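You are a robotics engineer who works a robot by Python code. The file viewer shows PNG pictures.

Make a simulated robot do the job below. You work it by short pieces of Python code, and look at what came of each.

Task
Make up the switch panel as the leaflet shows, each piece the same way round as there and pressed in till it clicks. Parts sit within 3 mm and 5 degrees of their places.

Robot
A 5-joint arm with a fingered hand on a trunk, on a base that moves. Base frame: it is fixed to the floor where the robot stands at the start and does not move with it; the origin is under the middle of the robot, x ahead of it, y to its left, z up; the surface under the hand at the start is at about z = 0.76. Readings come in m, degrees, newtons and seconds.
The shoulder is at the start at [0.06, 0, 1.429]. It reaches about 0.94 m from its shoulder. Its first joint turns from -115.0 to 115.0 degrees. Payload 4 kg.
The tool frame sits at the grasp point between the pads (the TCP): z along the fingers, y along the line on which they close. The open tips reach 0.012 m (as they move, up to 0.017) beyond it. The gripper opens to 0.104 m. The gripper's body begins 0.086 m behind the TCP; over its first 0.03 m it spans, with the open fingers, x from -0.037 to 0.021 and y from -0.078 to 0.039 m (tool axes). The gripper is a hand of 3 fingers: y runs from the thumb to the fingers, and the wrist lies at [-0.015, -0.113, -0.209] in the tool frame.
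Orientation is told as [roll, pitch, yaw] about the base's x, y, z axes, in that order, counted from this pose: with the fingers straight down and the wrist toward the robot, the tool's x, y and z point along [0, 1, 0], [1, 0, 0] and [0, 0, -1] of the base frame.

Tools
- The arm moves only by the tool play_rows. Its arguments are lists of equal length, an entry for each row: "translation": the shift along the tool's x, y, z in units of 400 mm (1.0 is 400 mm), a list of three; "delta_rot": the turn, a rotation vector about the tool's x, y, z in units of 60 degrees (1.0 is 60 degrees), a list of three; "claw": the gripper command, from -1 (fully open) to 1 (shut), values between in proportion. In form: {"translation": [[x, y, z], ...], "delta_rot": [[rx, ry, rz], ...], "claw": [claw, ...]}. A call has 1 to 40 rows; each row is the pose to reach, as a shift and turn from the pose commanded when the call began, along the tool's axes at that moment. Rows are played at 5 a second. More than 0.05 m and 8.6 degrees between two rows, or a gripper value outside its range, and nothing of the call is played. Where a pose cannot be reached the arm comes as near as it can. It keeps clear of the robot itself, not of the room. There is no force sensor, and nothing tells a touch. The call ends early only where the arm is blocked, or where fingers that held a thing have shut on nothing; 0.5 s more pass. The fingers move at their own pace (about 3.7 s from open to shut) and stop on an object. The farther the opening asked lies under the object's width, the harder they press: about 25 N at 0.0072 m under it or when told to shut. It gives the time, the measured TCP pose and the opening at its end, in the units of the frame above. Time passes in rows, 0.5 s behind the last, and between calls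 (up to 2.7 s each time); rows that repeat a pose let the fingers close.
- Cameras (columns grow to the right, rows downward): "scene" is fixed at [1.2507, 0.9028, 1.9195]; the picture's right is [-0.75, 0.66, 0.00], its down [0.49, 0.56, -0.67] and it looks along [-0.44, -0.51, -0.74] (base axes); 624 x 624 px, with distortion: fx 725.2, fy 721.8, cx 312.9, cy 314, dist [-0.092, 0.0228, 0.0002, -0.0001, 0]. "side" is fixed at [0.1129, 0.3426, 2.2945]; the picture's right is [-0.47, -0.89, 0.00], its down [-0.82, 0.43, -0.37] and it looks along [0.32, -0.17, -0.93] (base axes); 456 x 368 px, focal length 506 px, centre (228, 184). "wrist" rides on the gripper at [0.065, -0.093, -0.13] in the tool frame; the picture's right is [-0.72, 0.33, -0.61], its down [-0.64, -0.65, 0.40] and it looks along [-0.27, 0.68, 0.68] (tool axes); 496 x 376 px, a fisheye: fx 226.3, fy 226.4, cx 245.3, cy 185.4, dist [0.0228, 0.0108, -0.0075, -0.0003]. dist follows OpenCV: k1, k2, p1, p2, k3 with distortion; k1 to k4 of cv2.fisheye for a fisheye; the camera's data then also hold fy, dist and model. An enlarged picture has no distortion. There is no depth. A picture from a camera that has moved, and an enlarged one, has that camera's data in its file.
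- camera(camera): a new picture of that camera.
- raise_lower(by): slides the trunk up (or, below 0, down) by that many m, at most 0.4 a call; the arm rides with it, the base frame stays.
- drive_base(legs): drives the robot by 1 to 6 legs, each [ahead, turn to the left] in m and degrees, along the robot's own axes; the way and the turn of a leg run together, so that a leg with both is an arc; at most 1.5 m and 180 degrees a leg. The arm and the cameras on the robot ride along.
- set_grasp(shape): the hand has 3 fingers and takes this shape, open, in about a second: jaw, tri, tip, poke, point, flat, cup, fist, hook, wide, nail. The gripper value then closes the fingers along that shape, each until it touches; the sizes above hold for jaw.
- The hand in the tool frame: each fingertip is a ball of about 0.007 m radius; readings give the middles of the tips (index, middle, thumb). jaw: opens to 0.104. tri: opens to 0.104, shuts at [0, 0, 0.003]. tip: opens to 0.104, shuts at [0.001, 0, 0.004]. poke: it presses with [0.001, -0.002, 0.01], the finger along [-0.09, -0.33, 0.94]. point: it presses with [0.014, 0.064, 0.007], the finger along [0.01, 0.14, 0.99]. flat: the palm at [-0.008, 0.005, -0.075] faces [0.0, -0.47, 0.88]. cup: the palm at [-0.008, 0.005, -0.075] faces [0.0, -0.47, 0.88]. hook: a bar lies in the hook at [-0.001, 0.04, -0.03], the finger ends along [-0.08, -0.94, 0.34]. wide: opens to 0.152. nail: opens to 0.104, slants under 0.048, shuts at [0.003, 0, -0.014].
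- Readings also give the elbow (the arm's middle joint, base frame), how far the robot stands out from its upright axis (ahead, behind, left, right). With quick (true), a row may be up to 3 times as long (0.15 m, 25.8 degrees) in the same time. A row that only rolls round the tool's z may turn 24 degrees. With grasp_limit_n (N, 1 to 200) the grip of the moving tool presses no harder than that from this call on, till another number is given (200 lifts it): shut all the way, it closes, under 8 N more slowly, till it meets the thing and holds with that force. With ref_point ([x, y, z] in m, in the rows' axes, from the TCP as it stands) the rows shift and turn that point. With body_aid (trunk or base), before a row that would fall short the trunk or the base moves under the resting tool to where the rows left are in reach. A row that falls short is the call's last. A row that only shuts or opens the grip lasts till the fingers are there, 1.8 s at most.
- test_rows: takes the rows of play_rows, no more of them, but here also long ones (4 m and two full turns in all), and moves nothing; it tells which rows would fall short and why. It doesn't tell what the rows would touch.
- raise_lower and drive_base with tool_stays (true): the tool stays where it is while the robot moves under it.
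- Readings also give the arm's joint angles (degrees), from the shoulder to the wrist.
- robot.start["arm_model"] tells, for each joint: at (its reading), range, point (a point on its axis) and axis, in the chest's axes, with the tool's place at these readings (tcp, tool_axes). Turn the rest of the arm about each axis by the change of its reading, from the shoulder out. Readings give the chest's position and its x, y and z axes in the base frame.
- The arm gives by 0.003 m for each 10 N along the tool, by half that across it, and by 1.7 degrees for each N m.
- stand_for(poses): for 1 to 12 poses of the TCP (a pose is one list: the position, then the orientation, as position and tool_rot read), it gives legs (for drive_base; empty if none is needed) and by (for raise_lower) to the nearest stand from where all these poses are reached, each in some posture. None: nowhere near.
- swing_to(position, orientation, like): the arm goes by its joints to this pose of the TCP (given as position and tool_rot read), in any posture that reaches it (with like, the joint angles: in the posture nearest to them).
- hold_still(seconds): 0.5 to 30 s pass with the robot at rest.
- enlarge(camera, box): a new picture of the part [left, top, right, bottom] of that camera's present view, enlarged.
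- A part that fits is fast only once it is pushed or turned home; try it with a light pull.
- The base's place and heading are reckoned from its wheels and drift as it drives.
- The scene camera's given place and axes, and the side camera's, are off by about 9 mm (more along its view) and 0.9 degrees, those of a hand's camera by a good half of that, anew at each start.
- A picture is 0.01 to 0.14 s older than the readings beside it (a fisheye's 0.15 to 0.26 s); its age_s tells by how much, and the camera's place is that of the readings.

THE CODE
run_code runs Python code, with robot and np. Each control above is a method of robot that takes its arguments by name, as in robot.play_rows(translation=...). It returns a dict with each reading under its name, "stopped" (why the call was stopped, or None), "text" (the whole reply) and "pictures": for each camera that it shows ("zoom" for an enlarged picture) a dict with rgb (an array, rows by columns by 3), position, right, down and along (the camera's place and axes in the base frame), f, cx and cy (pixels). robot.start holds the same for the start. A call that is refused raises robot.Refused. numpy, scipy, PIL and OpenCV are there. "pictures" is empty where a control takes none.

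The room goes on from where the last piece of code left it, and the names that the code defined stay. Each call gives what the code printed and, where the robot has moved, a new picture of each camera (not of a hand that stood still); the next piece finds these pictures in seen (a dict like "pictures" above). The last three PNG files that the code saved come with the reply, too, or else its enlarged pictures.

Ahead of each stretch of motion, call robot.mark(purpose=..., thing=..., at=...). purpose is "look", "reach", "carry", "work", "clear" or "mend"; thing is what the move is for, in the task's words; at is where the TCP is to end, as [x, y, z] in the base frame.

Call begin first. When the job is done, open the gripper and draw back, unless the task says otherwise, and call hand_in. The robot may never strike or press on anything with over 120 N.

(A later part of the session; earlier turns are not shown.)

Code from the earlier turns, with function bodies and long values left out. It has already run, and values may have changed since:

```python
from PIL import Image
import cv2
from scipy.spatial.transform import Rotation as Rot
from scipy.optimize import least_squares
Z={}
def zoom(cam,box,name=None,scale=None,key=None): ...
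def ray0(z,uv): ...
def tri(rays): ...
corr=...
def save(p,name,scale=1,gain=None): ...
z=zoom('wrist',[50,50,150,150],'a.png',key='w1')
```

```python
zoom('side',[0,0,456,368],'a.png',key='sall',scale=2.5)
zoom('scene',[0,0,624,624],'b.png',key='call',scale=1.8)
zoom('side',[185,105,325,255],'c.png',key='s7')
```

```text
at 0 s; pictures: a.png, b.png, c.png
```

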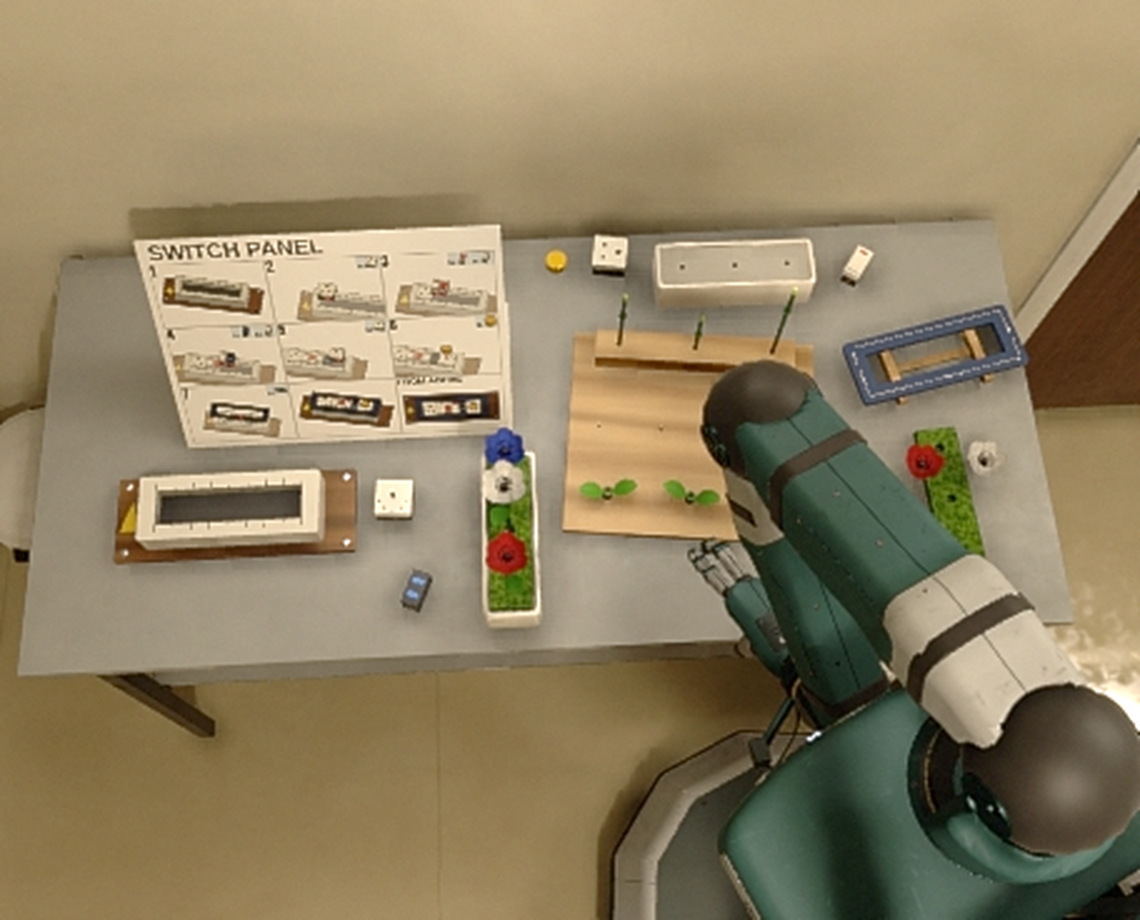

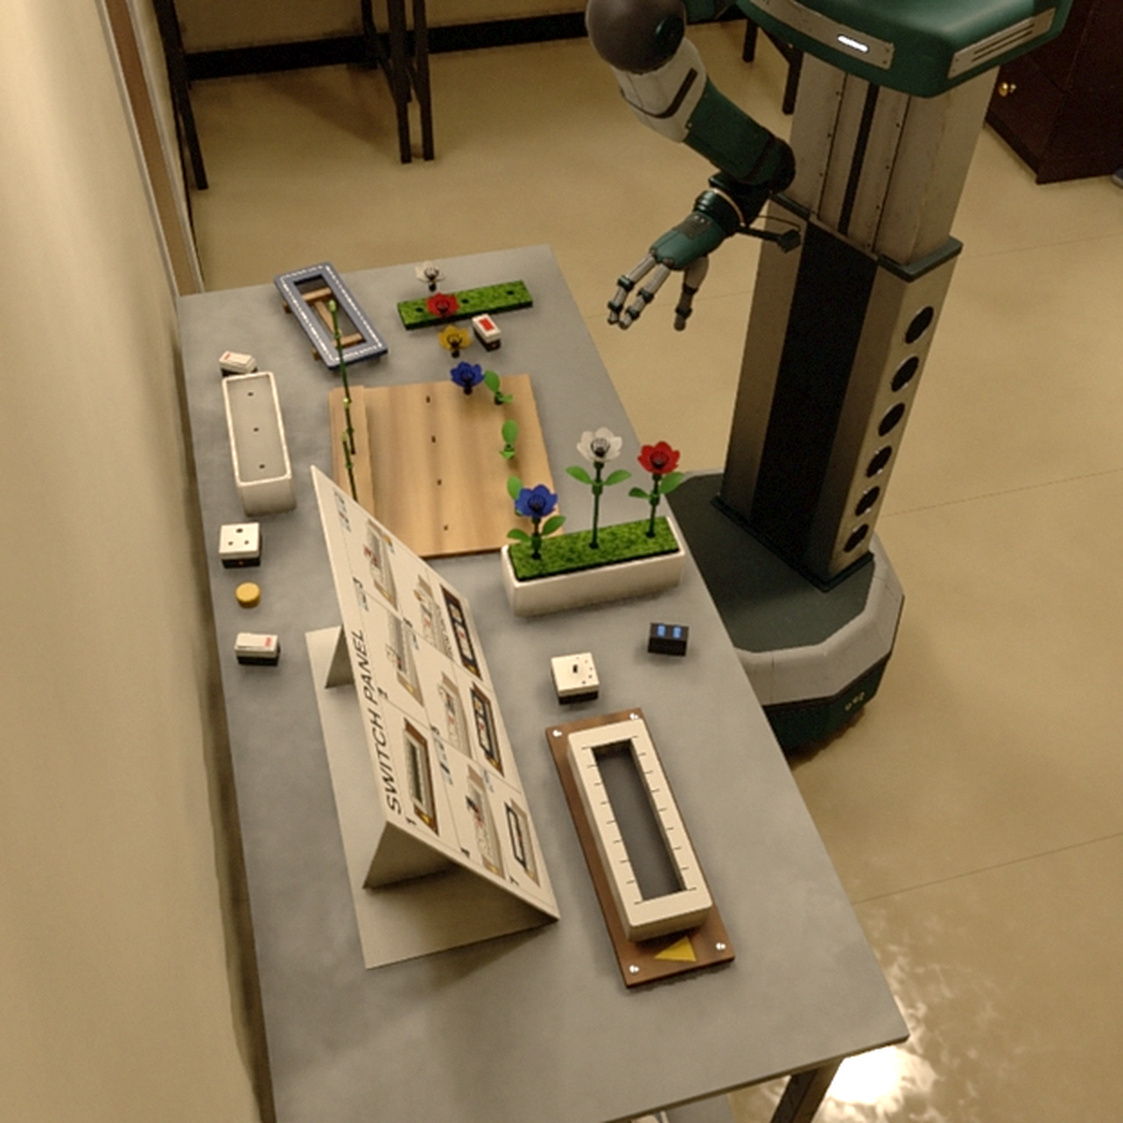

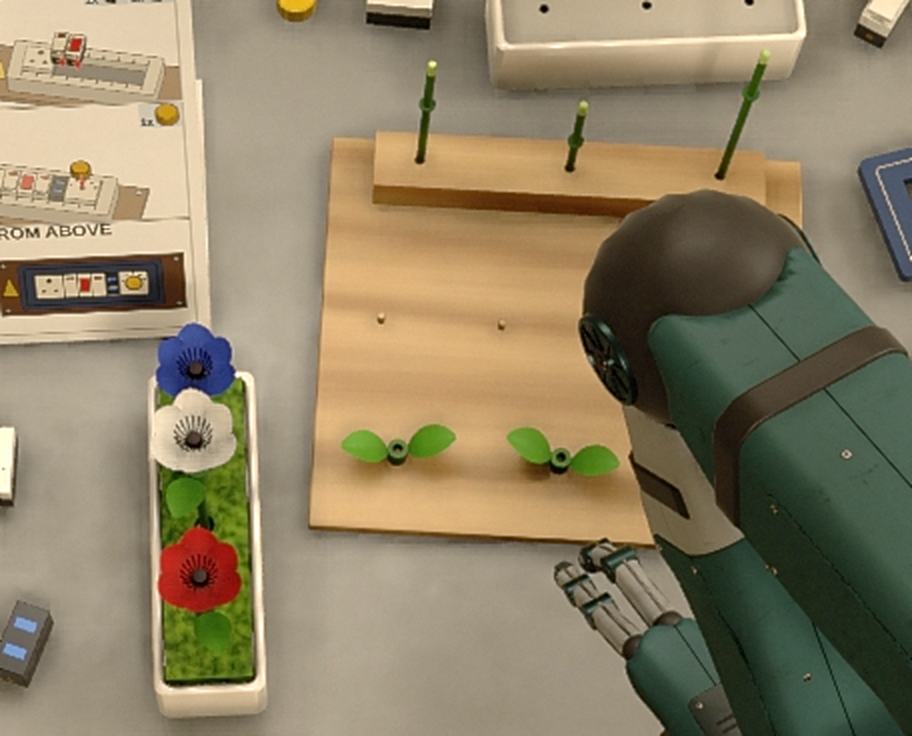

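```python
zoom('wrist',[170,140,350,320],'a.png',key='w4')
zoom('scene',[150,150,400,400],'b.png',key='c8',scale=1.8)
zoom('wrist',[110,25,270,185],'c.png',key='w5')
```

```text
at 0 s; pictures: a.png, b.png, c.png
```

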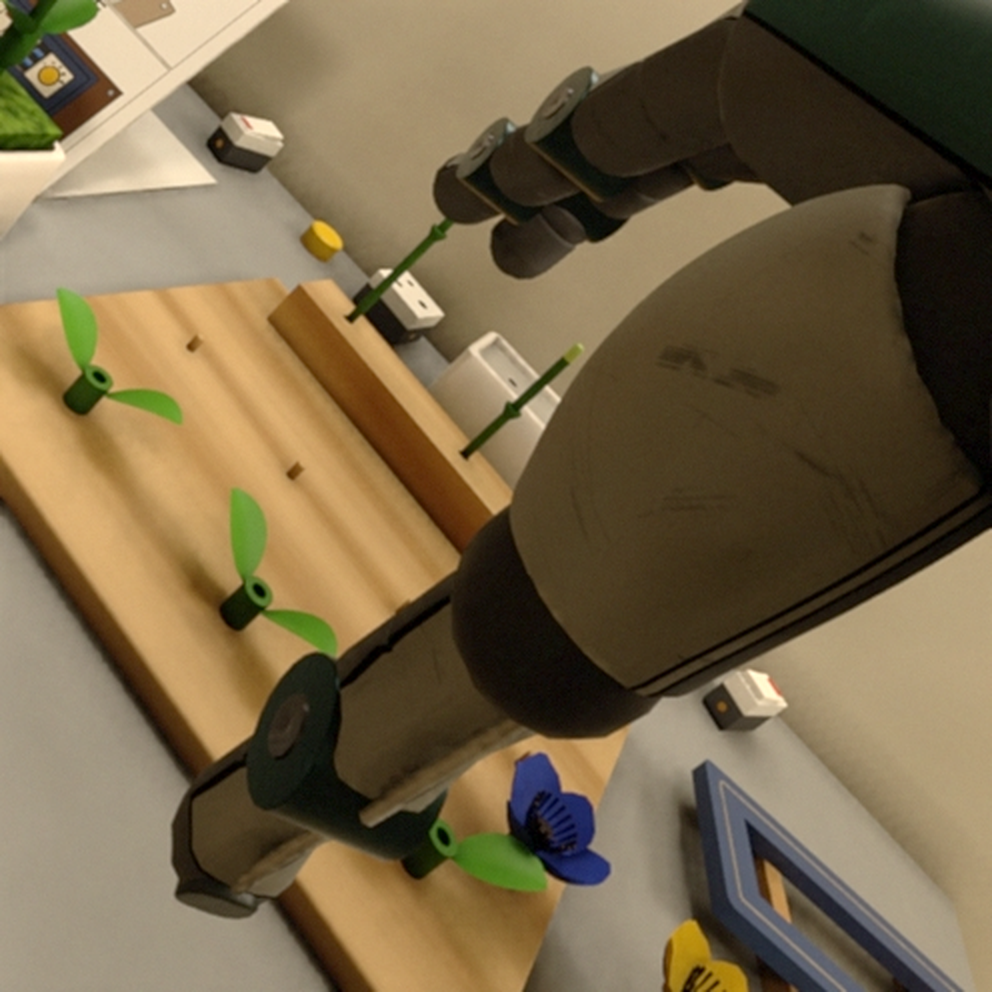

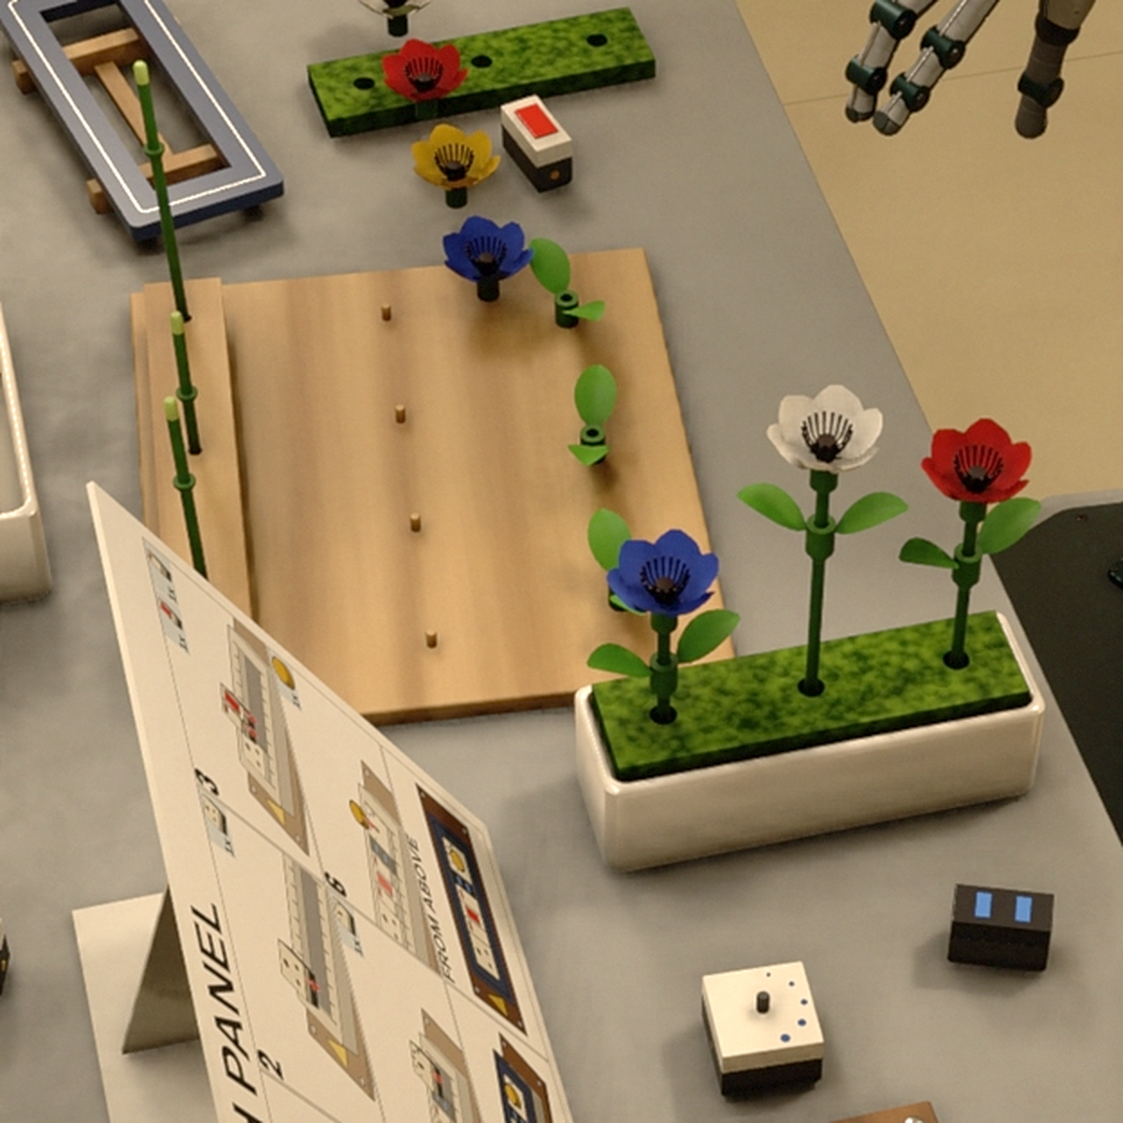

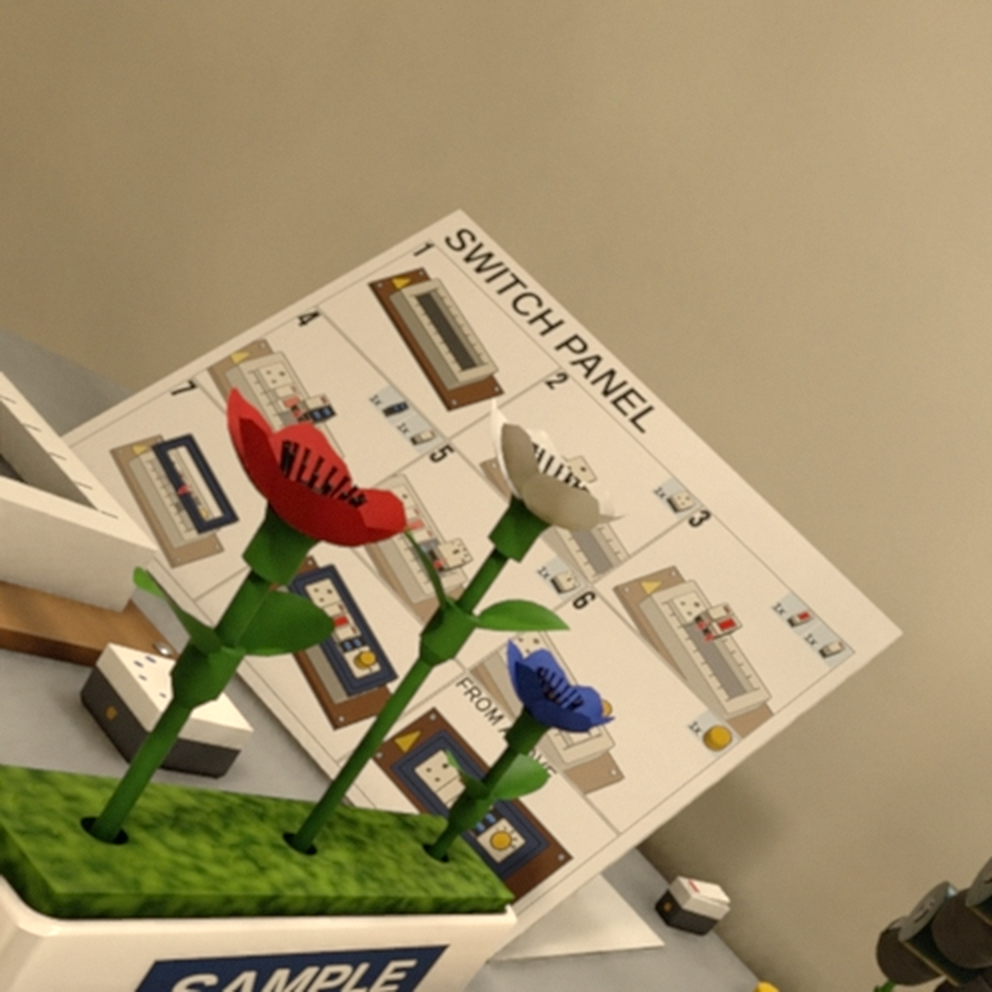

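```python
R0=np.array([[0,1,0],[1,0,0],[0,0,-1.]]).T
def rpy2R(r): return Rot.from_euler('xyz',r,degrees=True).as_matrix()@R0
def R2rpy(R): return Rot.from_matrix(R@R0.T).as_euler('xyz',degrees=True)
def Rz(d): return Rot.from_euler('z',d,degrees=True).as_matrix()
ST=dict(robot.start); ST.pop('pictures'); ST['stand']=0
for z in Z.values(): z['st']=ST
def zoom(cam,box,name=None,scale=None,key=None):
    r=robot.enlarge(camera=cam,box=[float(b) for b in box]); z=dict(r['pictures']['zoom'])
    z['cam']=cam; z['scale']=scale or (1.5 if cam=='scene' else 2); z['st']=ST
    if name: save(z,name,z['scale'])
    if key: Z[key]=z
    return z
OBS={k:list(v) for k,v in corr.items()}
def ob(n,*a): OBS.setdefault(n,[]).extend([(a[i],a[i+1]) for i in range(0,len(a),2)])
ob('screwNL','w1',(174,251)); ob('screwNR','w1',(525,675)); ob('slotNL','w1',(331,272)); ob('slotFL','w1',(457,333)); ob('slotNR','w1',(561,539)); ob('slotFR','w1',(670,577))
ob('usb1','w1',(493,766)); ob('usb2','w1',(417,740))
ob('frFL','w2',(384,205)); ob('frNL','w2',(401,291)); ob('frFR','w2',(671,464)); ob('frNR','w2',(713,574)); ob('hole2','w2',(576,941)); ob('swBred','w2',(418,54))
ob('sockE','w3',(877,407)); ob('sock1','w3',(857,375)); ob('knob','w3',(736,304))
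ob('lamp1','w2',(333,594),'c3',(579,478)); ob('lamp2','w2',(341,688),'c3',(646,456)); ob('lamp3','w2',(465,790),'c3',(576,368)); ob('lamp4','w2',(449,691),'c3',(508,390))
ob('swAred','w3',(617,138),'c1',(484,697))
ob('leafTR','w5',(902,633),'c8',(92,483),'sall',(499,226)); ob('leafTL','w5',(459,209),'sall',(135,240),'call',(387,822))
ob('leafBL','s1',(433,176),'c5',(229,714))
ob('leafbaseR','w3',(571,228),'c1',(675,652))
ob('peg1','w3',(546,455),'s7',(381,317),'c8',(432,634)); ob('peg2','w3',(695,644),'s7',(502,323),'c8',(415,517))
ob('leaf2','w3',(635,831),'s6',(257,39),'c8',(592,433))
ob('stem1','s7',(432,64),'c8',(170,400)); ob('stem2','s7',(583,104),'c8',(177,314),'w4',(579,348)); ob('stem3','s7',(765,53),'c8',(140,64))
ob('flB','s7',(195,369),'c8',(664,584)); ob('flW','s7',(193,438),'c8',(825,441)); ob('flR','s7',(199,576),'c8',(977,473))
ob('boardNL','s7',(310,526),'w3',(110,422)); ob('boardNR','w2',(68,548),'c3',(792,673))
ob('tabNL','sall',(19,675),'call',(907,1036)); ob('tabFR','sall',(994,219),'call',(178,297)); ob('tabNR','sall',(1074,623),'c3',(892,8))
SIG={'leafTR':4,'leafTL':4,'tabNL':3,'tabFR':3,'tabNR':3,'flB':2,'flW':2,'flR':2}
# tips: (zoom key, tip index, uv, sigma m)
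TIPS=[('c7',0,(252,686),.0008),('c7',1,(196,661),.001),('c7',2,(535,692),.0008),('w4',0,(467,190),.0005),('w4',1,(524,244),.0005),('w4',2,(232,848),.001),('s6',0,(262,324),.0015)]
PLANES=[['screwFL','screwNL','screwFR','screwNR'],['slotFL','slotNL','slotFR','slotNR'],['dimbig','dimsmall','usb1','usb2','sockE','sock1','sock2','lamp1','lamp2','lamp3','lamp4'],['frFL','frNL','frFR','frNR'],['tabNL','tabFR','tabNR']]
HOBS={}  # hand-fixed points
CAL=dict(scene=np.zeros(6),side=np.zeros(6),wrist=np.zeros(6)); DR={0:np.zeros(3)}; PT={}; HP={}
def drift(st,DRv=None):
    d=(DRv or DR)[st['stand']]; c=np.array([*st['robot x, y, heading'][:2],0]); R=Rz(d[2])
    return R,c+np.array([d[0],d[1],0])-R@c
def toolpose(st,DRv=None):
    Rd,td=drift(st,DRv); return Rd@rpy2R(st['tool_rot']),Rd@np.array(st['position'])+td
def campose(z,CALv=None,DRv=None):
    c=(CALv or CAL)[z['cam']]
    R=np.array([z['right'],z['down'],z['along']]).T; p=np.array(z['position'])
    p=p+R@c[:3]; R=R@cv2.Rodrigues(np.radians(c[3:6]))[0]
    if z['cam']=='wrist':
        Rd,td=drift(z['st'],DRv); R=Rd@R; p=Rd@p+td
    return R,p
def dcam(z,uv):
    s=z['scale']; d=np.array([((uv[0]+.5)/s-z['cx'])/z['f'],((uv[1]+.5)/s-z['cy'])/z['f'],1]); return d/np.linalg.norm(d)
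def ray(z,uv):
    if isinstance(z,str): z=Z[z]
    R,p=campose(z); return p,R@dcam(z,uv)
def proj(z,P):
    if isinstance(z,str): z=Z[z]
    R,p=campose(z); q=(np.atleast_2d(P)-p)@R
    return np.squeeze(np.c_[q[:,0]/q[:,2]*z['f']+z['cx'],q[:,1]/q[:,2]*z['f']+z['cy']]*z['scale']-.5)
def onz(z,uv,h):
    o,d=ray(z,uv); return o+d*(h-o[2])/d[2]
def BA(verbose=True,fixcal=False):
    names=[n for n in OBS if len(OBS[n])>=2]; hn=[n for n in HOBS]
    for n in names:
        if n not in PT: PT[n]=tri([ray(k,uv) for k,uv in OBS[n]])[0]
    sts=[s for s in DR if s!=0]; cams=['scene','side','wrist']
    x0=np.concatenate([CAL[c] for c in cams]+[DR[s] for s in sts]+[PT[n] for n in names]+[HP[n] for n in hn])
    keys=set(k for n in names for k,_ in OBS[n])|set(t[0] for t in TIPS)|set(k for n in hn for k,_ in HOBS[n])
    keys=sorted(keys); ki={k:i for i,k in enumerate(keys)}
    oi=[(ki[k],j,dcam(Z[k],uv),SIG.get(n,1)*max(1.5/(Z[k]['f']*Z[k]['scale']),0.0015 if Z[k]['cam']=='wrist' else 0),n,k) for j,n in enumerate(names) for k,uv in OBS[n]]
    oK=np.array([o[0] for o in oi]);oJ=np.array([o[1] for o in oi]);oD=np.array([o[2] for o in oi]);oS=np.array([o[3] for o in oi])
    def unpack(x):
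        C={c:x[6*i:6*i+6] for i,c in enumerate(cams)}; D={0:np.zeros(3)}; o=18
        for s in sts: D[s]=x[o:o+3]; o+=3
        P=x[o:o+3*len(names)].reshape(-1,3); o+=3*len(names); H=x[o:].reshape(-1,3)
        return C,D,P,H
    def res(x,rep=False):
        C,D,P,H=unpack(x); cp=[campose(Z[k],C,D) for k in keys]; RR=np.array([c[0] for c in cp]); pp=np.array([c[1] for c in cp])
        q=np.einsum('ni,nij->nj',P[oJ]-pp[oK],RR[oK]); L=np.linalg.norm(q,axis=1)[:,None]; e=q/L-oD; r=[(e/oS[:,None]).ravel()]
        if rep:
            m=np.linalg.norm(e,axis=1)
            print('rms mm',np.sqrt(np.mean((m*L[:,0])**2))*1000,[(oi[i][4],oi[i][5],round(m[i]*L[i,0]*1000,1)) for i in np.argsort(-m/oS)[:6]])
        te=[]
        for k,i,uv,s in TIPS:
            R,p=toolpose(Z[k]['st'],D); w=p+R@np.array(Z[k]['st']['fingertips'][i]); Rc,pc=cp[ki[k]]; q=(w-pc)@Rc; e=q-np.linalg.norm(q)*dcam(Z[k],uv); r.append(e/s); te.append(round(np.linalg.norm(e)*1000,1))
        for j,n in enumerate(hn):
            for k,uv in HOBS[n]:
                R,p=toolpose(Z[k]['st'],D); w=p+R@H[j]; Rc,pc=cp[ki[k]]; q=(w-pc)@Rc; e=q-np.linalg.norm(q)*dcam(Z[k],uv); r.append(e/.0006); te.append((n,k,round(np.linalg.norm(e)*1000,1)))
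        if rep: print('tips',te)
        for g in PLANES:
            zz=np.array([P[names.index(n)][2] for n in g if n in names]); r.append((zz-zz.mean())/.0004)
        r.append([(P[names.index('tabNR')][2]-.76)/.004])
        for c in cams:
            s=np.array([.006,.006,.009,.6,.6,.6])*(.55 if c=='wrist' else 1); r.append(C[c]/s)
        for s in sts: r.append(D[s]/np.array([.05,.05,3]))
        return np.concatenate(r)
    s=least_squares(res,x0,x_scale='jac',loss='soft_l1',f_scale=2,max_nfev=40)
    C,D,P,H=unpack(s.x); CAL.update(C); DR.update(D); PT.update(dict(zip(names,P))); HP.update(dict(zip(hn,H)))
    if verbose: res(s.x,True); print(CAL); 
BA()
for n in PT: print(n,PT[n])
```

```text
rms mm 0.6855883486779808 [('boardNR', 'w2', np.float64(0.8)), ('stem2', 's7', np.float64(1.0)), ('lamp2', 'w2', np.float64(0.6)), ('lamp4', 'w2', np.float64(0.7)), ('slotFR', 'w1', np.float64(0.9)), ('frNR', 'w2', np.float64(1.0))]
tips [np.float64(0.3), np.float64(0.8), np.float64(0.8), np.float64(0.8), np.float64(0.4), np.float64(3.1), np.float64(3.1)]
{'scene': array([-0.0013, -0.0061,  0.0064, -1.0648,  0.2362, -1.6225]), 'side': array([ 0.0051,  0.0053,  0.0068, -0.2485,  0.1876, -0.2459]), 'wrist': array([-0.0024,  0.0007,  0.0031, -0.2723,  0.1902,  0.1278])}
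screwFL [0.855  0.5753 0.7716]
screwNL [0.7752 0.6119 0.7717]
screwFR [0.7403 0.3243 0.7717]
screwNR [0.6602 0.3607 0.7718]
slotFL [0.8157 0.5407 0.8087]
slotNL [0.7748 0.5595 0.8087]
slotFR [0.7409 0.3771 0.8088]
slotNR [0.6997 0.3956 0.8088]
dimbig [0.6829 0.3009 0.7909]
dimsmall [0.6665 0.2705 0.7908]
usb1 [0.5665 0.3015 0.7909]
usb2 [0.5543 0.3146 0.7908]
sockE [ 0.8595 -0.1355  0.7909]
sock1 [ 0.8784 -0.124   0.7908]
sock2 [ 0.8627 -0.1134  0.7908]
knob [ 0.8969 -0.0594  0.7743]
swBred [ 0.7044 -0.43    0.7933]
frFL [ 0.5757 -0.3529  0.7854]
frNL [ 0.5312 -0.3433  0.7852]
frFR [ 0.5385 -0.5303  0.7853]
frNR [ 0.4936 -0.5205  0.7854]
hole1 [ 0.4222 -0.3719  0.7733]
hole2 [ 0.3571 -0.3465  0.773 ]
lamp1 [ 0.3953 -0.2437  0.7909]
lamp2 [ 0.3744 -0.2398  0.7907]
lamp3 [ 0.3657 -0.2832  0.7909]
lamp4 [ 0.3869 -0.2873  0.791 ]
swAred [0.9227 0.0344 0.7924]
leafTR [0.8354 0.0449 1.0228]
leafTL [1.0111 0.4266 1.0227]
leafBL [0.8735 0.4884 0.7643]
leafbaseR [0.8733 0.0266 0.7609]
peg1 [0.6526 0.0044 0.7788]
peg2 [ 0.6117 -0.0644  0.779 ]
leaf2 [ 0.5101 -0.0507  0.7868]
stem1 [ 0.7346 -0.071   0.9251]
stem2 [ 0.6809 -0.153   0.89  ]
stem3 [ 0.6324 -0.2436  0.9606]
flB [0.6258 0.1478 0.9115]
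flW [0.5628 0.1772 0.9812]
flR [0.4992 0.207  0.9464]
boardNL [0.5474 0.1113 0.7716]
boardNR [ 0.386  -0.1614  0.7705]
tabNL [0.6955 0.7808 0.7588]
tabFR [ 0.6768 -0.6371  0.7588]
tabNR [ 0.1537 -0.3978  0.7588]
at 0 s; pictures: none, as the robot has not moved
```

```python
d=PT['slotFL']+PT['slotNL']-PT['slotFR']-PT['slotNR']; A0=np.degrees(np.arctan2(d[1],d[0]))-90; print(A0)
def toT(p): return np.array(p)@Rz(A0)
def frT(p): return np.array(p)@Rz(A0).T
for n in PT: print(n,toT(PT[n]))
def quad(k,uvs,h):
    P=np.array([toT(onz(k,uv,h)) for uv in uvs]); e1=(P[1]-P[0]+P[2]-P[3])/2; e2=(P[3]-P[0]+P[2]-P[1])/2
    print(k,'c',P.mean(0),'e1',round(np.linalg.norm(e1),4),round(np.degrees(np.arctan2(e1[1],e1[0])),1),'e2',round(np.linalg.norm(e2),4),round(np.degrees(np.arctan2(e2[1],e2[0])),1)); return P
print('socket');quad('s3',[(458,240),(614,255),(601,390),(443,375)],.7908);quad('c1',[(236,241),(247,104),(436,92),(431,229)],.7908)
print('swA');quad('c1',[(313,735),(516,742),(532,665),(331,658)],.7908)
print('dim');quad('s2',[(538,124),(528,265),(681,268),(687,127)],.7908);quad('c4',[(130,427),(330,397),(374,558),(169,589)],.7908)
print('usb');quad('c4',[(832,336),(633,316),(640,240),(838,261)],.7908);quad('s2',[(639,637),(695,498),(763,521),(708,660)],.7908)
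print('lamp');quad('c3',[(579,478),(508,390),(576,368),(646,456)],.7908)
print('swB');quad('c2',[(200,652),(61,616),(96,572),(233,607)],.7908);quad('s4',[(160,166),(215,76),(266,101),(212,192)],.7908)
print('frame');quad('s4',[(283,588),(237,476),(707,356),(756,465)],.7853)
print('pot',[toT(onz('sall',uv,.815)) for uv in [(655,245),(812,238),(818,282),(657,289)]])
print('floor',[toT(onz('call',uv,0)) for uv in [(200,188),(405,162),(430,158),(750,60),(790,113),(1040,182),(990,125),(1120,175),(200,80),(400,50)]])
print('floor side',[toT(onz('sall',uv,0)) for uv in [(210,735),(20,560),(1030,408),(0,919),(600,919)]])
zoom('side',[0,120,130,300],'a.png',key='t1'); zoom('wrist',[0,0,200,376],'b.png',key='t2'); zoom('scene',[330,500,520,624],'c.png',key='t3')
```

```text
-24.59246503556797
screwFL [0.538  0.8789 0.7716]
screwNL [0.4502 0.879  0.7717]
screwFR [0.5381 0.603  0.7717]
screwNR [0.4502 0.6027 0.7718]
slotFL [0.5167 0.8312 0.8087]
slotNL [0.4717 0.8312 0.8087]
slotFR [0.5168 0.6512 0.8088]
slotNR [0.4716 0.6509 0.8088]
dimbig [0.4958 0.5579 0.7909]
dimsmall [0.4934 0.5234 0.7908]
usb1 [0.3896 0.5099 0.7909]
usb2 [0.3731 0.5168 0.7908]
sockE [0.8379 0.2345 0.7909]
sock1 [0.8504 0.2528 0.7908]
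sock2 [0.8316 0.2559 0.7908]
knob [0.8402 0.3193 0.7743]
swBred [ 0.8194 -0.0979  0.7933]
frFL [ 0.6703 -0.0814  0.7854]
frNL [ 0.6259 -0.0911  0.7852]
frFR [ 0.7104 -0.258   0.7853]
frNR [ 0.6654 -0.2679  0.7854]
hole1 [ 0.5387 -0.1625  0.7733]
hole2 [ 0.4689 -0.1665  0.773 ]
lamp1 [ 0.4609 -0.0571  0.7909]
lamp2 [ 0.4403 -0.0623  0.7907]
lamp3 [ 0.4504 -0.1053  0.7909]
lamp4 [ 0.4713 -0.1002  0.791 ]
swAred [0.8247 0.4152 0.7924]
leafTR [0.741  0.3885 1.0228]
leafTL [0.7418 0.8087 1.0227]
leafBL [0.591  0.8076 0.7643]
leafbaseR [0.783  0.3876 0.7609]
peg1 [0.5915 0.2756 0.7788]
peg2 [0.583 0.196 0.779]
leaf2 [0.485  0.1662 0.7868]
stem1 [0.6975 0.2411 0.9251]
stem2 [0.6828 0.1443 0.89  ]
stem3 [0.6764 0.0416 0.9606]
flB [0.5076 0.3948 0.9115]
flW [0.438  0.3953 0.9812]
flR [0.3677 0.396  0.9464]
boardNL [0.4514 0.329  0.7716]
boardNR [0.4181 0.0139 0.7705]
tabNL [0.3075 0.9994 0.7588]
tabFR [ 0.8806 -0.2976  0.7588]
tabNR [ 0.3054 -0.2978  0.7588]
socket
s3 c [0.8393 0.2457 0.7908] e1 0.0446 -99.1 e2 0.044 171.2
c1 c [0.8393 0.2463 0.7908] e1 0.0442 -98.3 e2 0.0447 170.6
swA
c1 c [0.8378 0.4114 0.7908] e1 0.0446 163.0 e2 0.0214 -106.3
dim
s2 c [0.5006 0.5395 0.7908] e1 0.0446 176.8 e2 0.0451 -94.1
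c4 c [0.5011 0.5405 0.7908] e1 0.0447 175.9 e2 0.0439 85.9
usb
c4 c [0.3816 0.5137 0.7908] e1 0.0441 -22.0 e2 0.0215 -112.5
s2 c [0.3811 0.5128 0.7908] e1 0.0441 -21.9 e2 0.0213 -111.8
lamp
c3 c [ 0.4557 -0.0812  0.7908] e1 0.0443 -76.7 e2 0.0212 -166.2
swB
c2 c [ 0.8075 -0.0899  0.7908] e1 0.0447 -34.8 e2 0.0211 -123.0
s4 c [ 0.8072 -0.09    0.7908] e1 0.0447 -34.4 e2 0.021 -123.6
frame
s4 c [ 0.6678 -0.1747  0.7853] e1 0.0457 12.8 e2 0.1811 -77.4
pot [array([0.8312, 0.1864, 0.815 ]), array([ 0.8315, -0.025 ,  0.815 ]), array([ 0.7644, -0.0247,  0.815 ]), array([0.7645, 0.1889, 0.815 ])]
floor [array([ 0.8628, -1.8382,  0.    ]), array([ 0.2972, -1.8381,  0.    ]), array([ 0.2249, -1.8423,  0.    ]), array([-0.8691, -2.1718,  0.    ]), array([-0.8683, -1.8386,  0.    ]), array([-1.4142, -1.3233,  0.    ]), array([-1.4255, -1.6365,  0.    ]), array([-1.6573, -1.3021,  0.    ]), array([ 0.8131, -2.4332, -0.    ]), array([ 0.1904, -2.4831, -0.    ])]
floor side [array([0.3509, 0.9658, 0.    ]), array([0.6959, 1.3384, 0.    ]), array([ 0.9093, -0.6183,  0.    ]), array([0.0591, 1.3056, 0.    ]), array([0.006 , 0.2885, 0.    ])]
at 0 s; pictures: a.png, b.png, c.png
```

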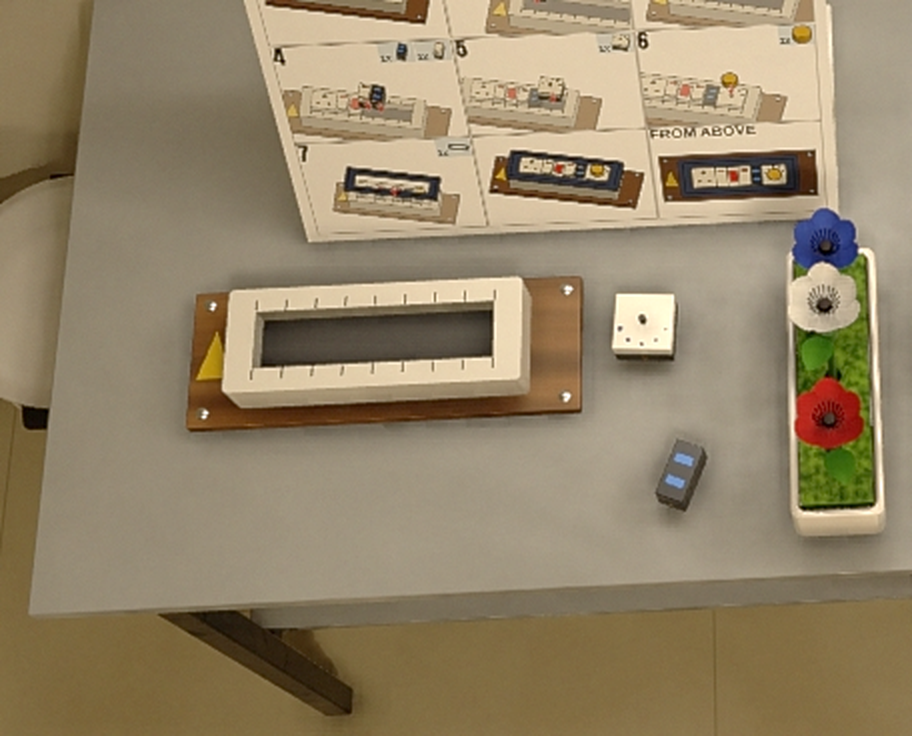

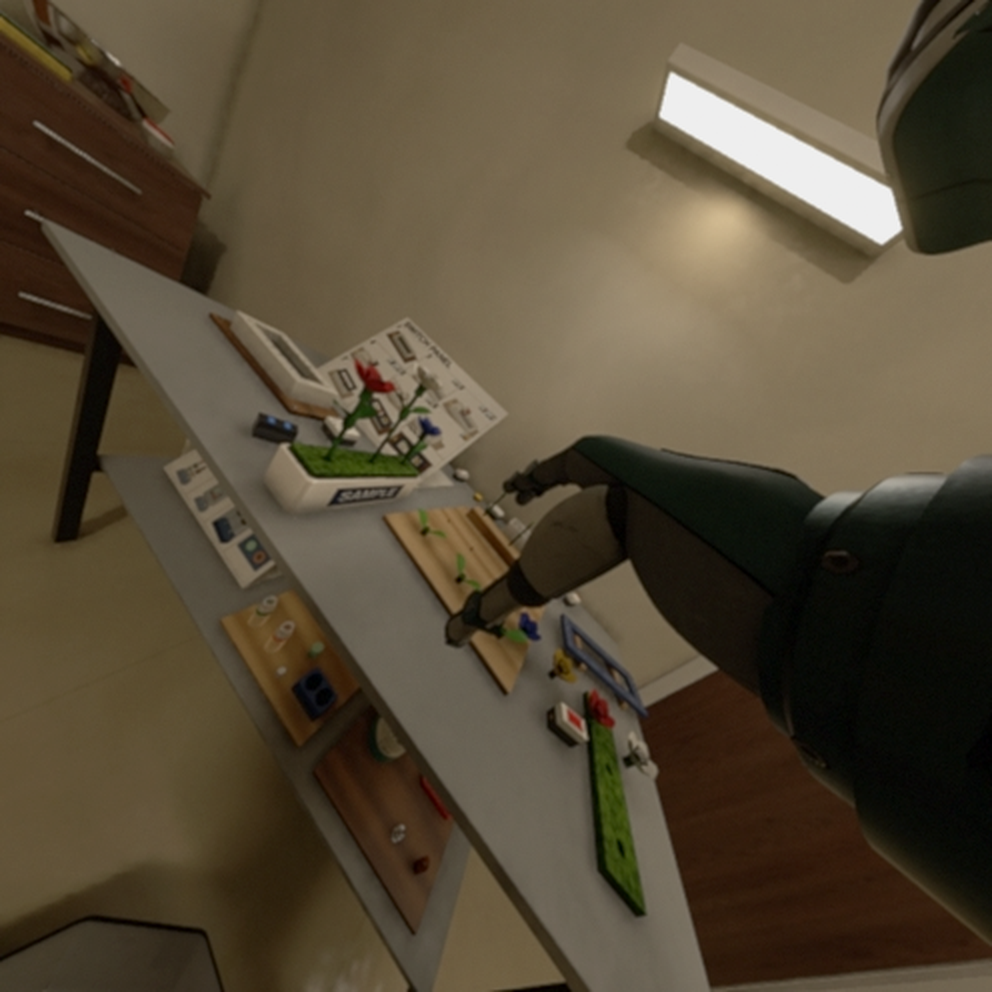

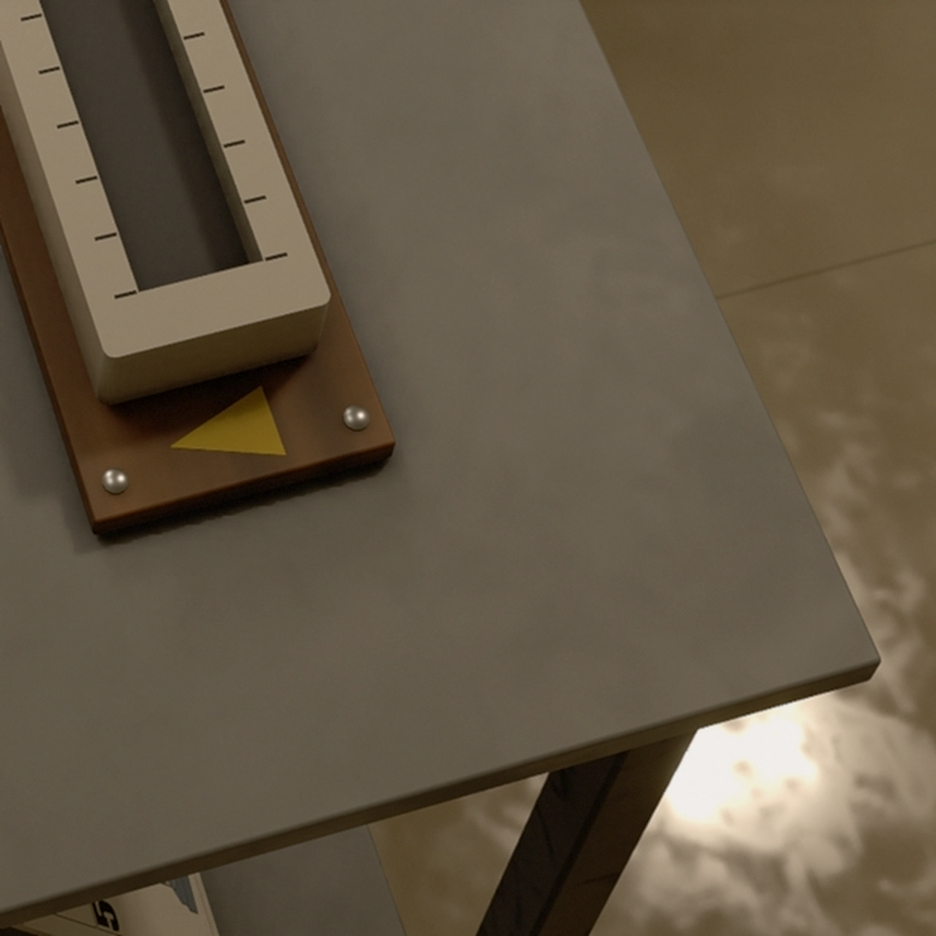

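```python
zoom('scene',[325,40,465,190],'a.png',key='t4'); zoom('side',[225,225,400,368],'b.png',key='t5'); zoom('scene',[350,240,530,430],'c.png',key='t6')
def plane_line(k,uv1,uv2):
    o,d1=ray(k,uv1);_,d2=ray(k,uv2); return toT(o),toT(d1),toT(d2)
for h in (.15,.2,.25,.3,.35):
    print(h,toT(onz('t2',(103,468),h)),toT(onz('t2',(405,985),h)),toT(onz('t1',(600,625),h)),toT(onz('t3',(403,930),h)))
print(toT(onz('t2',(55,541),0)),toT(onz('t2',(75,541),0)),toT(onz('t1',(351,712),0)),toT(onz('t1',(330,713),0)))
```

```text
0.15 [0.4298 1.0848 0.15  ] [ 0.4255 -0.3114  0.15  ] [0.4007 0.665  0.15  ] [0.3509 0.885  0.15  ]
0.2 [0.4136 1.0322 0.2   ] [ 0.4096 -0.2842  0.2   ] [0.3903 0.6577 0.2   ] [0.3625 0.8977 0.2   ]
0.25 [0.3975 0.9795 0.25  ] [ 0.3937 -0.257   0.25  ] [0.38   0.6504 0.25  ] [0.374  0.9103 0.25  ]
0.3 [0.3813 0.9268 0.3   ] [ 0.3778 -0.2299  0.3   ] [0.3696 0.6431 0.3   ] [0.3856 0.923  0.3   ]
0.35 [0.3652 0.8742 0.35  ] [ 0.3619 -0.2027  0.35  ] [0.3592 0.6358 0.35  ] [0.3972 0.9356 0.35  ]
[0.3518 0.9627 0.    ] [0.376  0.9538 0.    ] [0.3502 0.9578 0.    ] [0.3503 0.9806 0.    ]
at 0 s; pictures: a.png, b.png, c.png
```

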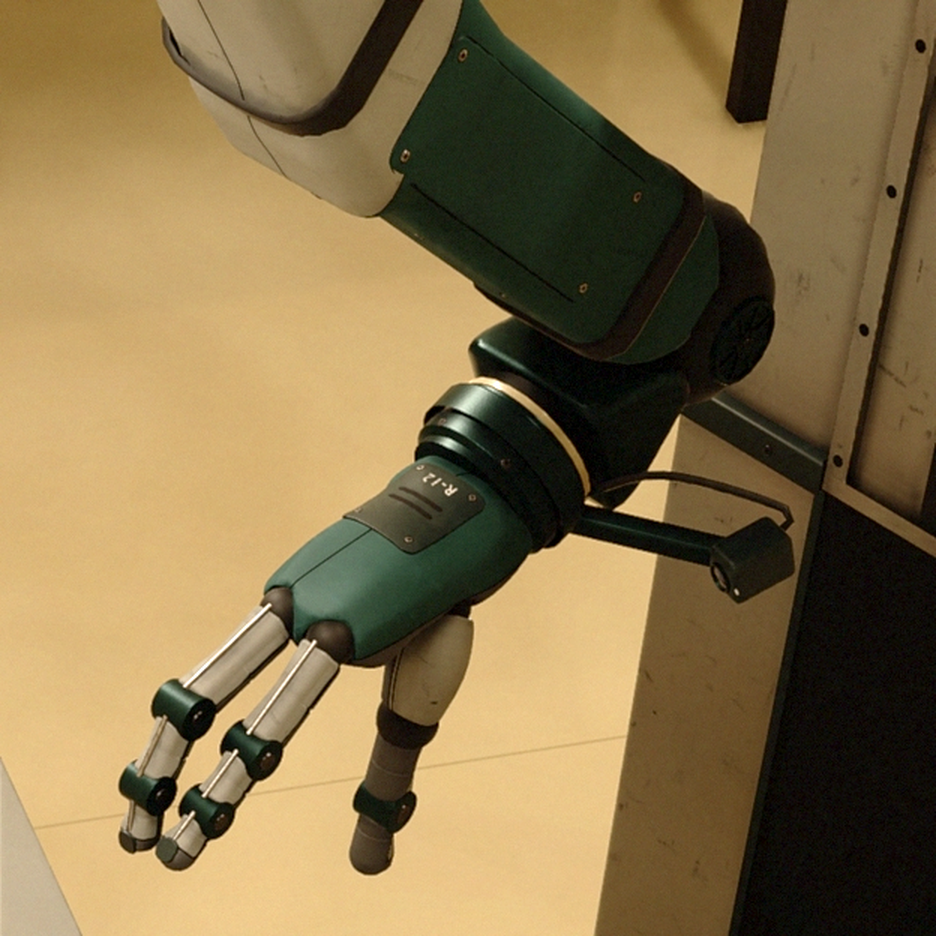

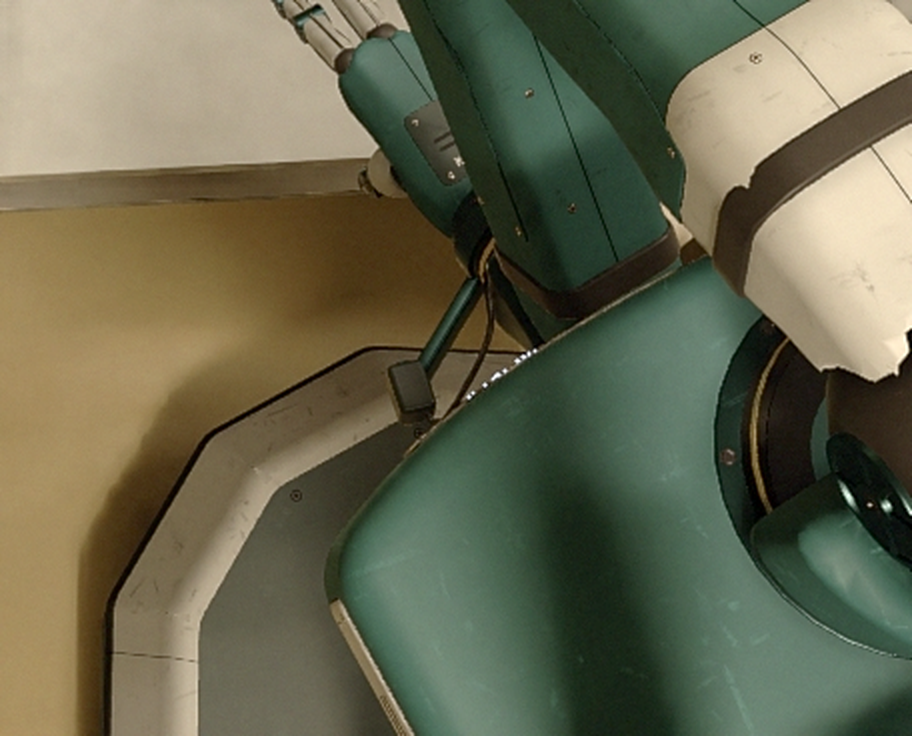

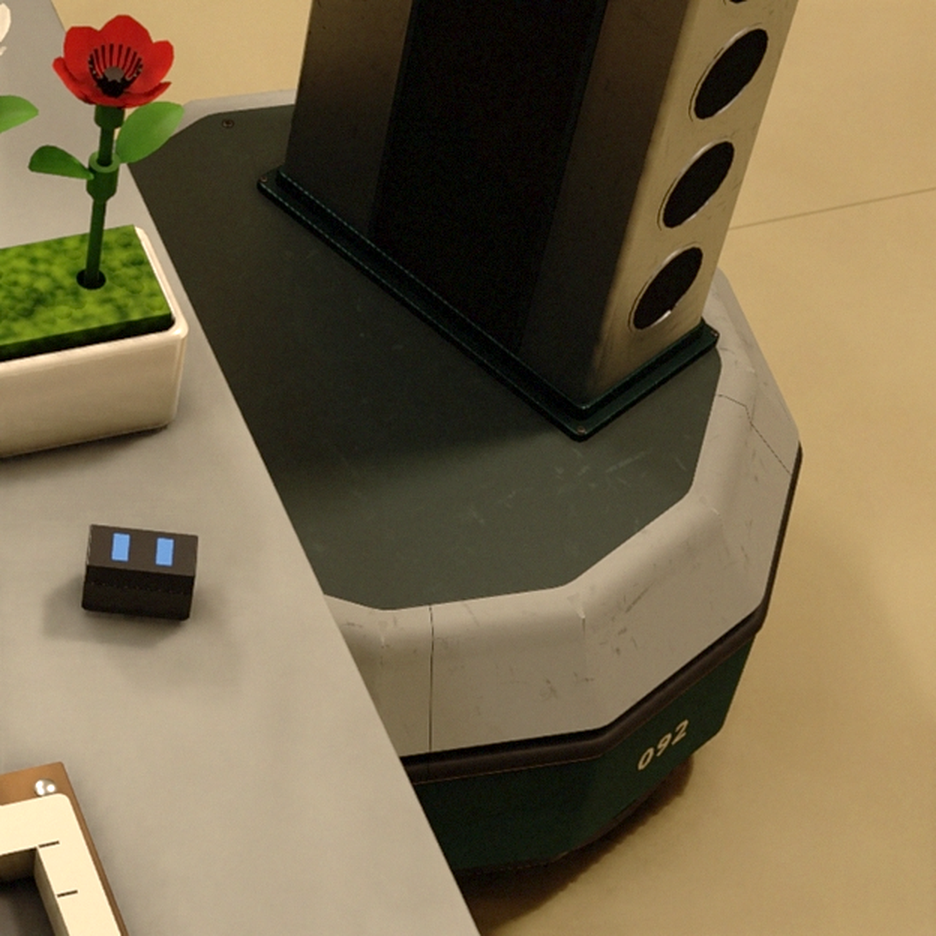

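```python
Rt,pt=toolpose(ST)
for n,v in dict(ik=[('t4',(330,637)),('t5',(348,62))],mk=[('t4',(279,603)),('t5',(382,35))],cam=[('t4',(755,558)),('t5',(412,392))],stalk=[('t4',(580,518)),('t5',(475,283))],
  ipip=[('c7',(361,541)),('s6',(352,412))],idip=[('c7',(296,632)),('s6',(301,362))],mpip=[('c7',(262,481)),('s6',(403,297))],mdip=[('c7',(210,594)),('s6',(341,272))],
  sc1=[('c7',(590,233)),('s6',(595,648))],sc2=[('c7',(683,172)),('t5',(451,176))],thip=[('c7',(556,620)),('w4',(345,765))],thmcp=[('c7',(588,495)),('w4',(570,615))]).items():
    p,e=tri([ray(k,uv) for k,uv in v]); print(n,(p-pt)@Rt,np.round(e,4))
for h in (.15,.2): print(h,[onz('t5',uv,h)[:2] for uv in [(530,352),(368,347),(205,438),(108,598)]],[onz('t6',uv,h)[:2] for uv in [(607,745),(765,615),(803,455)]])
print(tri([ray('t5',(275,487)),ray('t6',(385,610))]),tri([ray('t5',(200,620)),ray('t6',(385,610))]))
am=robot.start['arm_model']; TA=np.array(am['tool_axes']); aT=TA@np.array(am['axis'][6]); wT=TA@(np.array(am['point'][5])-am['tcp']); rT=TA@(np.array(am['point'][6])-am['tcp']); print(aT,wT,rT)
P=np.array(am['point']); L1=np.linalg.norm(P[3]-P[1]); L2=np.linalg.norm(P[5]-P[3]); print(L1,L2)
el=lambda v:np.degrees(np.arctan2(v[0]/0.9995,v[2]))%360
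print(el(P[2]-P[1]),el(P[3]-P[1]),el(P[4]-P[3]),el(P[5]-P[4]),el(P[5]-P[3]),el(P[6]-P[5]))
zoom('scene',[55,70,175,190],'a.png',key='t7'); zoom('side',[370,50,456,175],'b.png',key='t8'); zoom('scene',[140,320,330,560],'c.png',key='t9')
```

```text
ik [ 0.0112  0.0306 -0.0802] [0.0002 0.0002]
mk [-0.01    0.0357 -0.0824] [0.0002 0.0003]
cam [ 0.0668 -0.1064 -0.1469] [0.0009 0.0009]
stalk [ 0.0124 -0.0786 -0.1349] [0.0002 0.0002]
ipip [ 0.008   0.0442 -0.0364] [0.0007 0.0007]
idip [ 0.0069  0.0524 -0.012 ] [0.0005 0.0005]
mpip [-0.0113  0.0634 -0.0413] [0.0009 0.0009]
mdip [-0.0096  0.067  -0.0129] [0.0004 0.0004]
sc1 [ 0.0028 -0.0005 -0.1151] [0.0002 0.0003]
sc2 [ 0.0023 -0.0263 -0.1328] [0.0003 0.0003]
thip [ 0.0007 -0.0537 -0.0181] [0.0002 0.0002]
thmcp [ 0.003  -0.042  -0.0518] [0.0001 0.0002]
0.15 [array([ 0.2142, -0.1947]), array([ 0.2786, -0.0799]), array([0.2767, 0.0729]), array([0.2044, 0.2003])] [array([0.0541, 0.2665]), array([-0.0995,  0.2628]), array([-0.2218,  0.1922])]
0.2 [array([ 0.2117, -0.1822]), array([ 0.2746, -0.0701]), array([0.2727, 0.0792]), array([0.2022, 0.2036])] [array([0.0878, 0.2843]), array([-0.0615,  0.2806]), array([-0.1803,  0.2121])]
(array([0.1881, 0.1117, 0.2812]), [np.float64(0.05564062554252396), np.float64(0.05564174044259741)]) (array([0.1538, 0.1537, 0.254 ]), [np.float64(0.0003410695530540531), np.float64(0.0003148377683080046)])
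[-0.      0.6018  0.7986] [-0.0151 -0.1135 -0.2093] [-0.0151 -0.0714 -0.1533]
0.3414097538149723 0.3566393416324116
98.42075286427405 104.67671606186268 211.42867902883654 229.69124975163984 223.6620142403495 114.54146136475417
at 0 s; pictures: a.png, b.png, c.png
```

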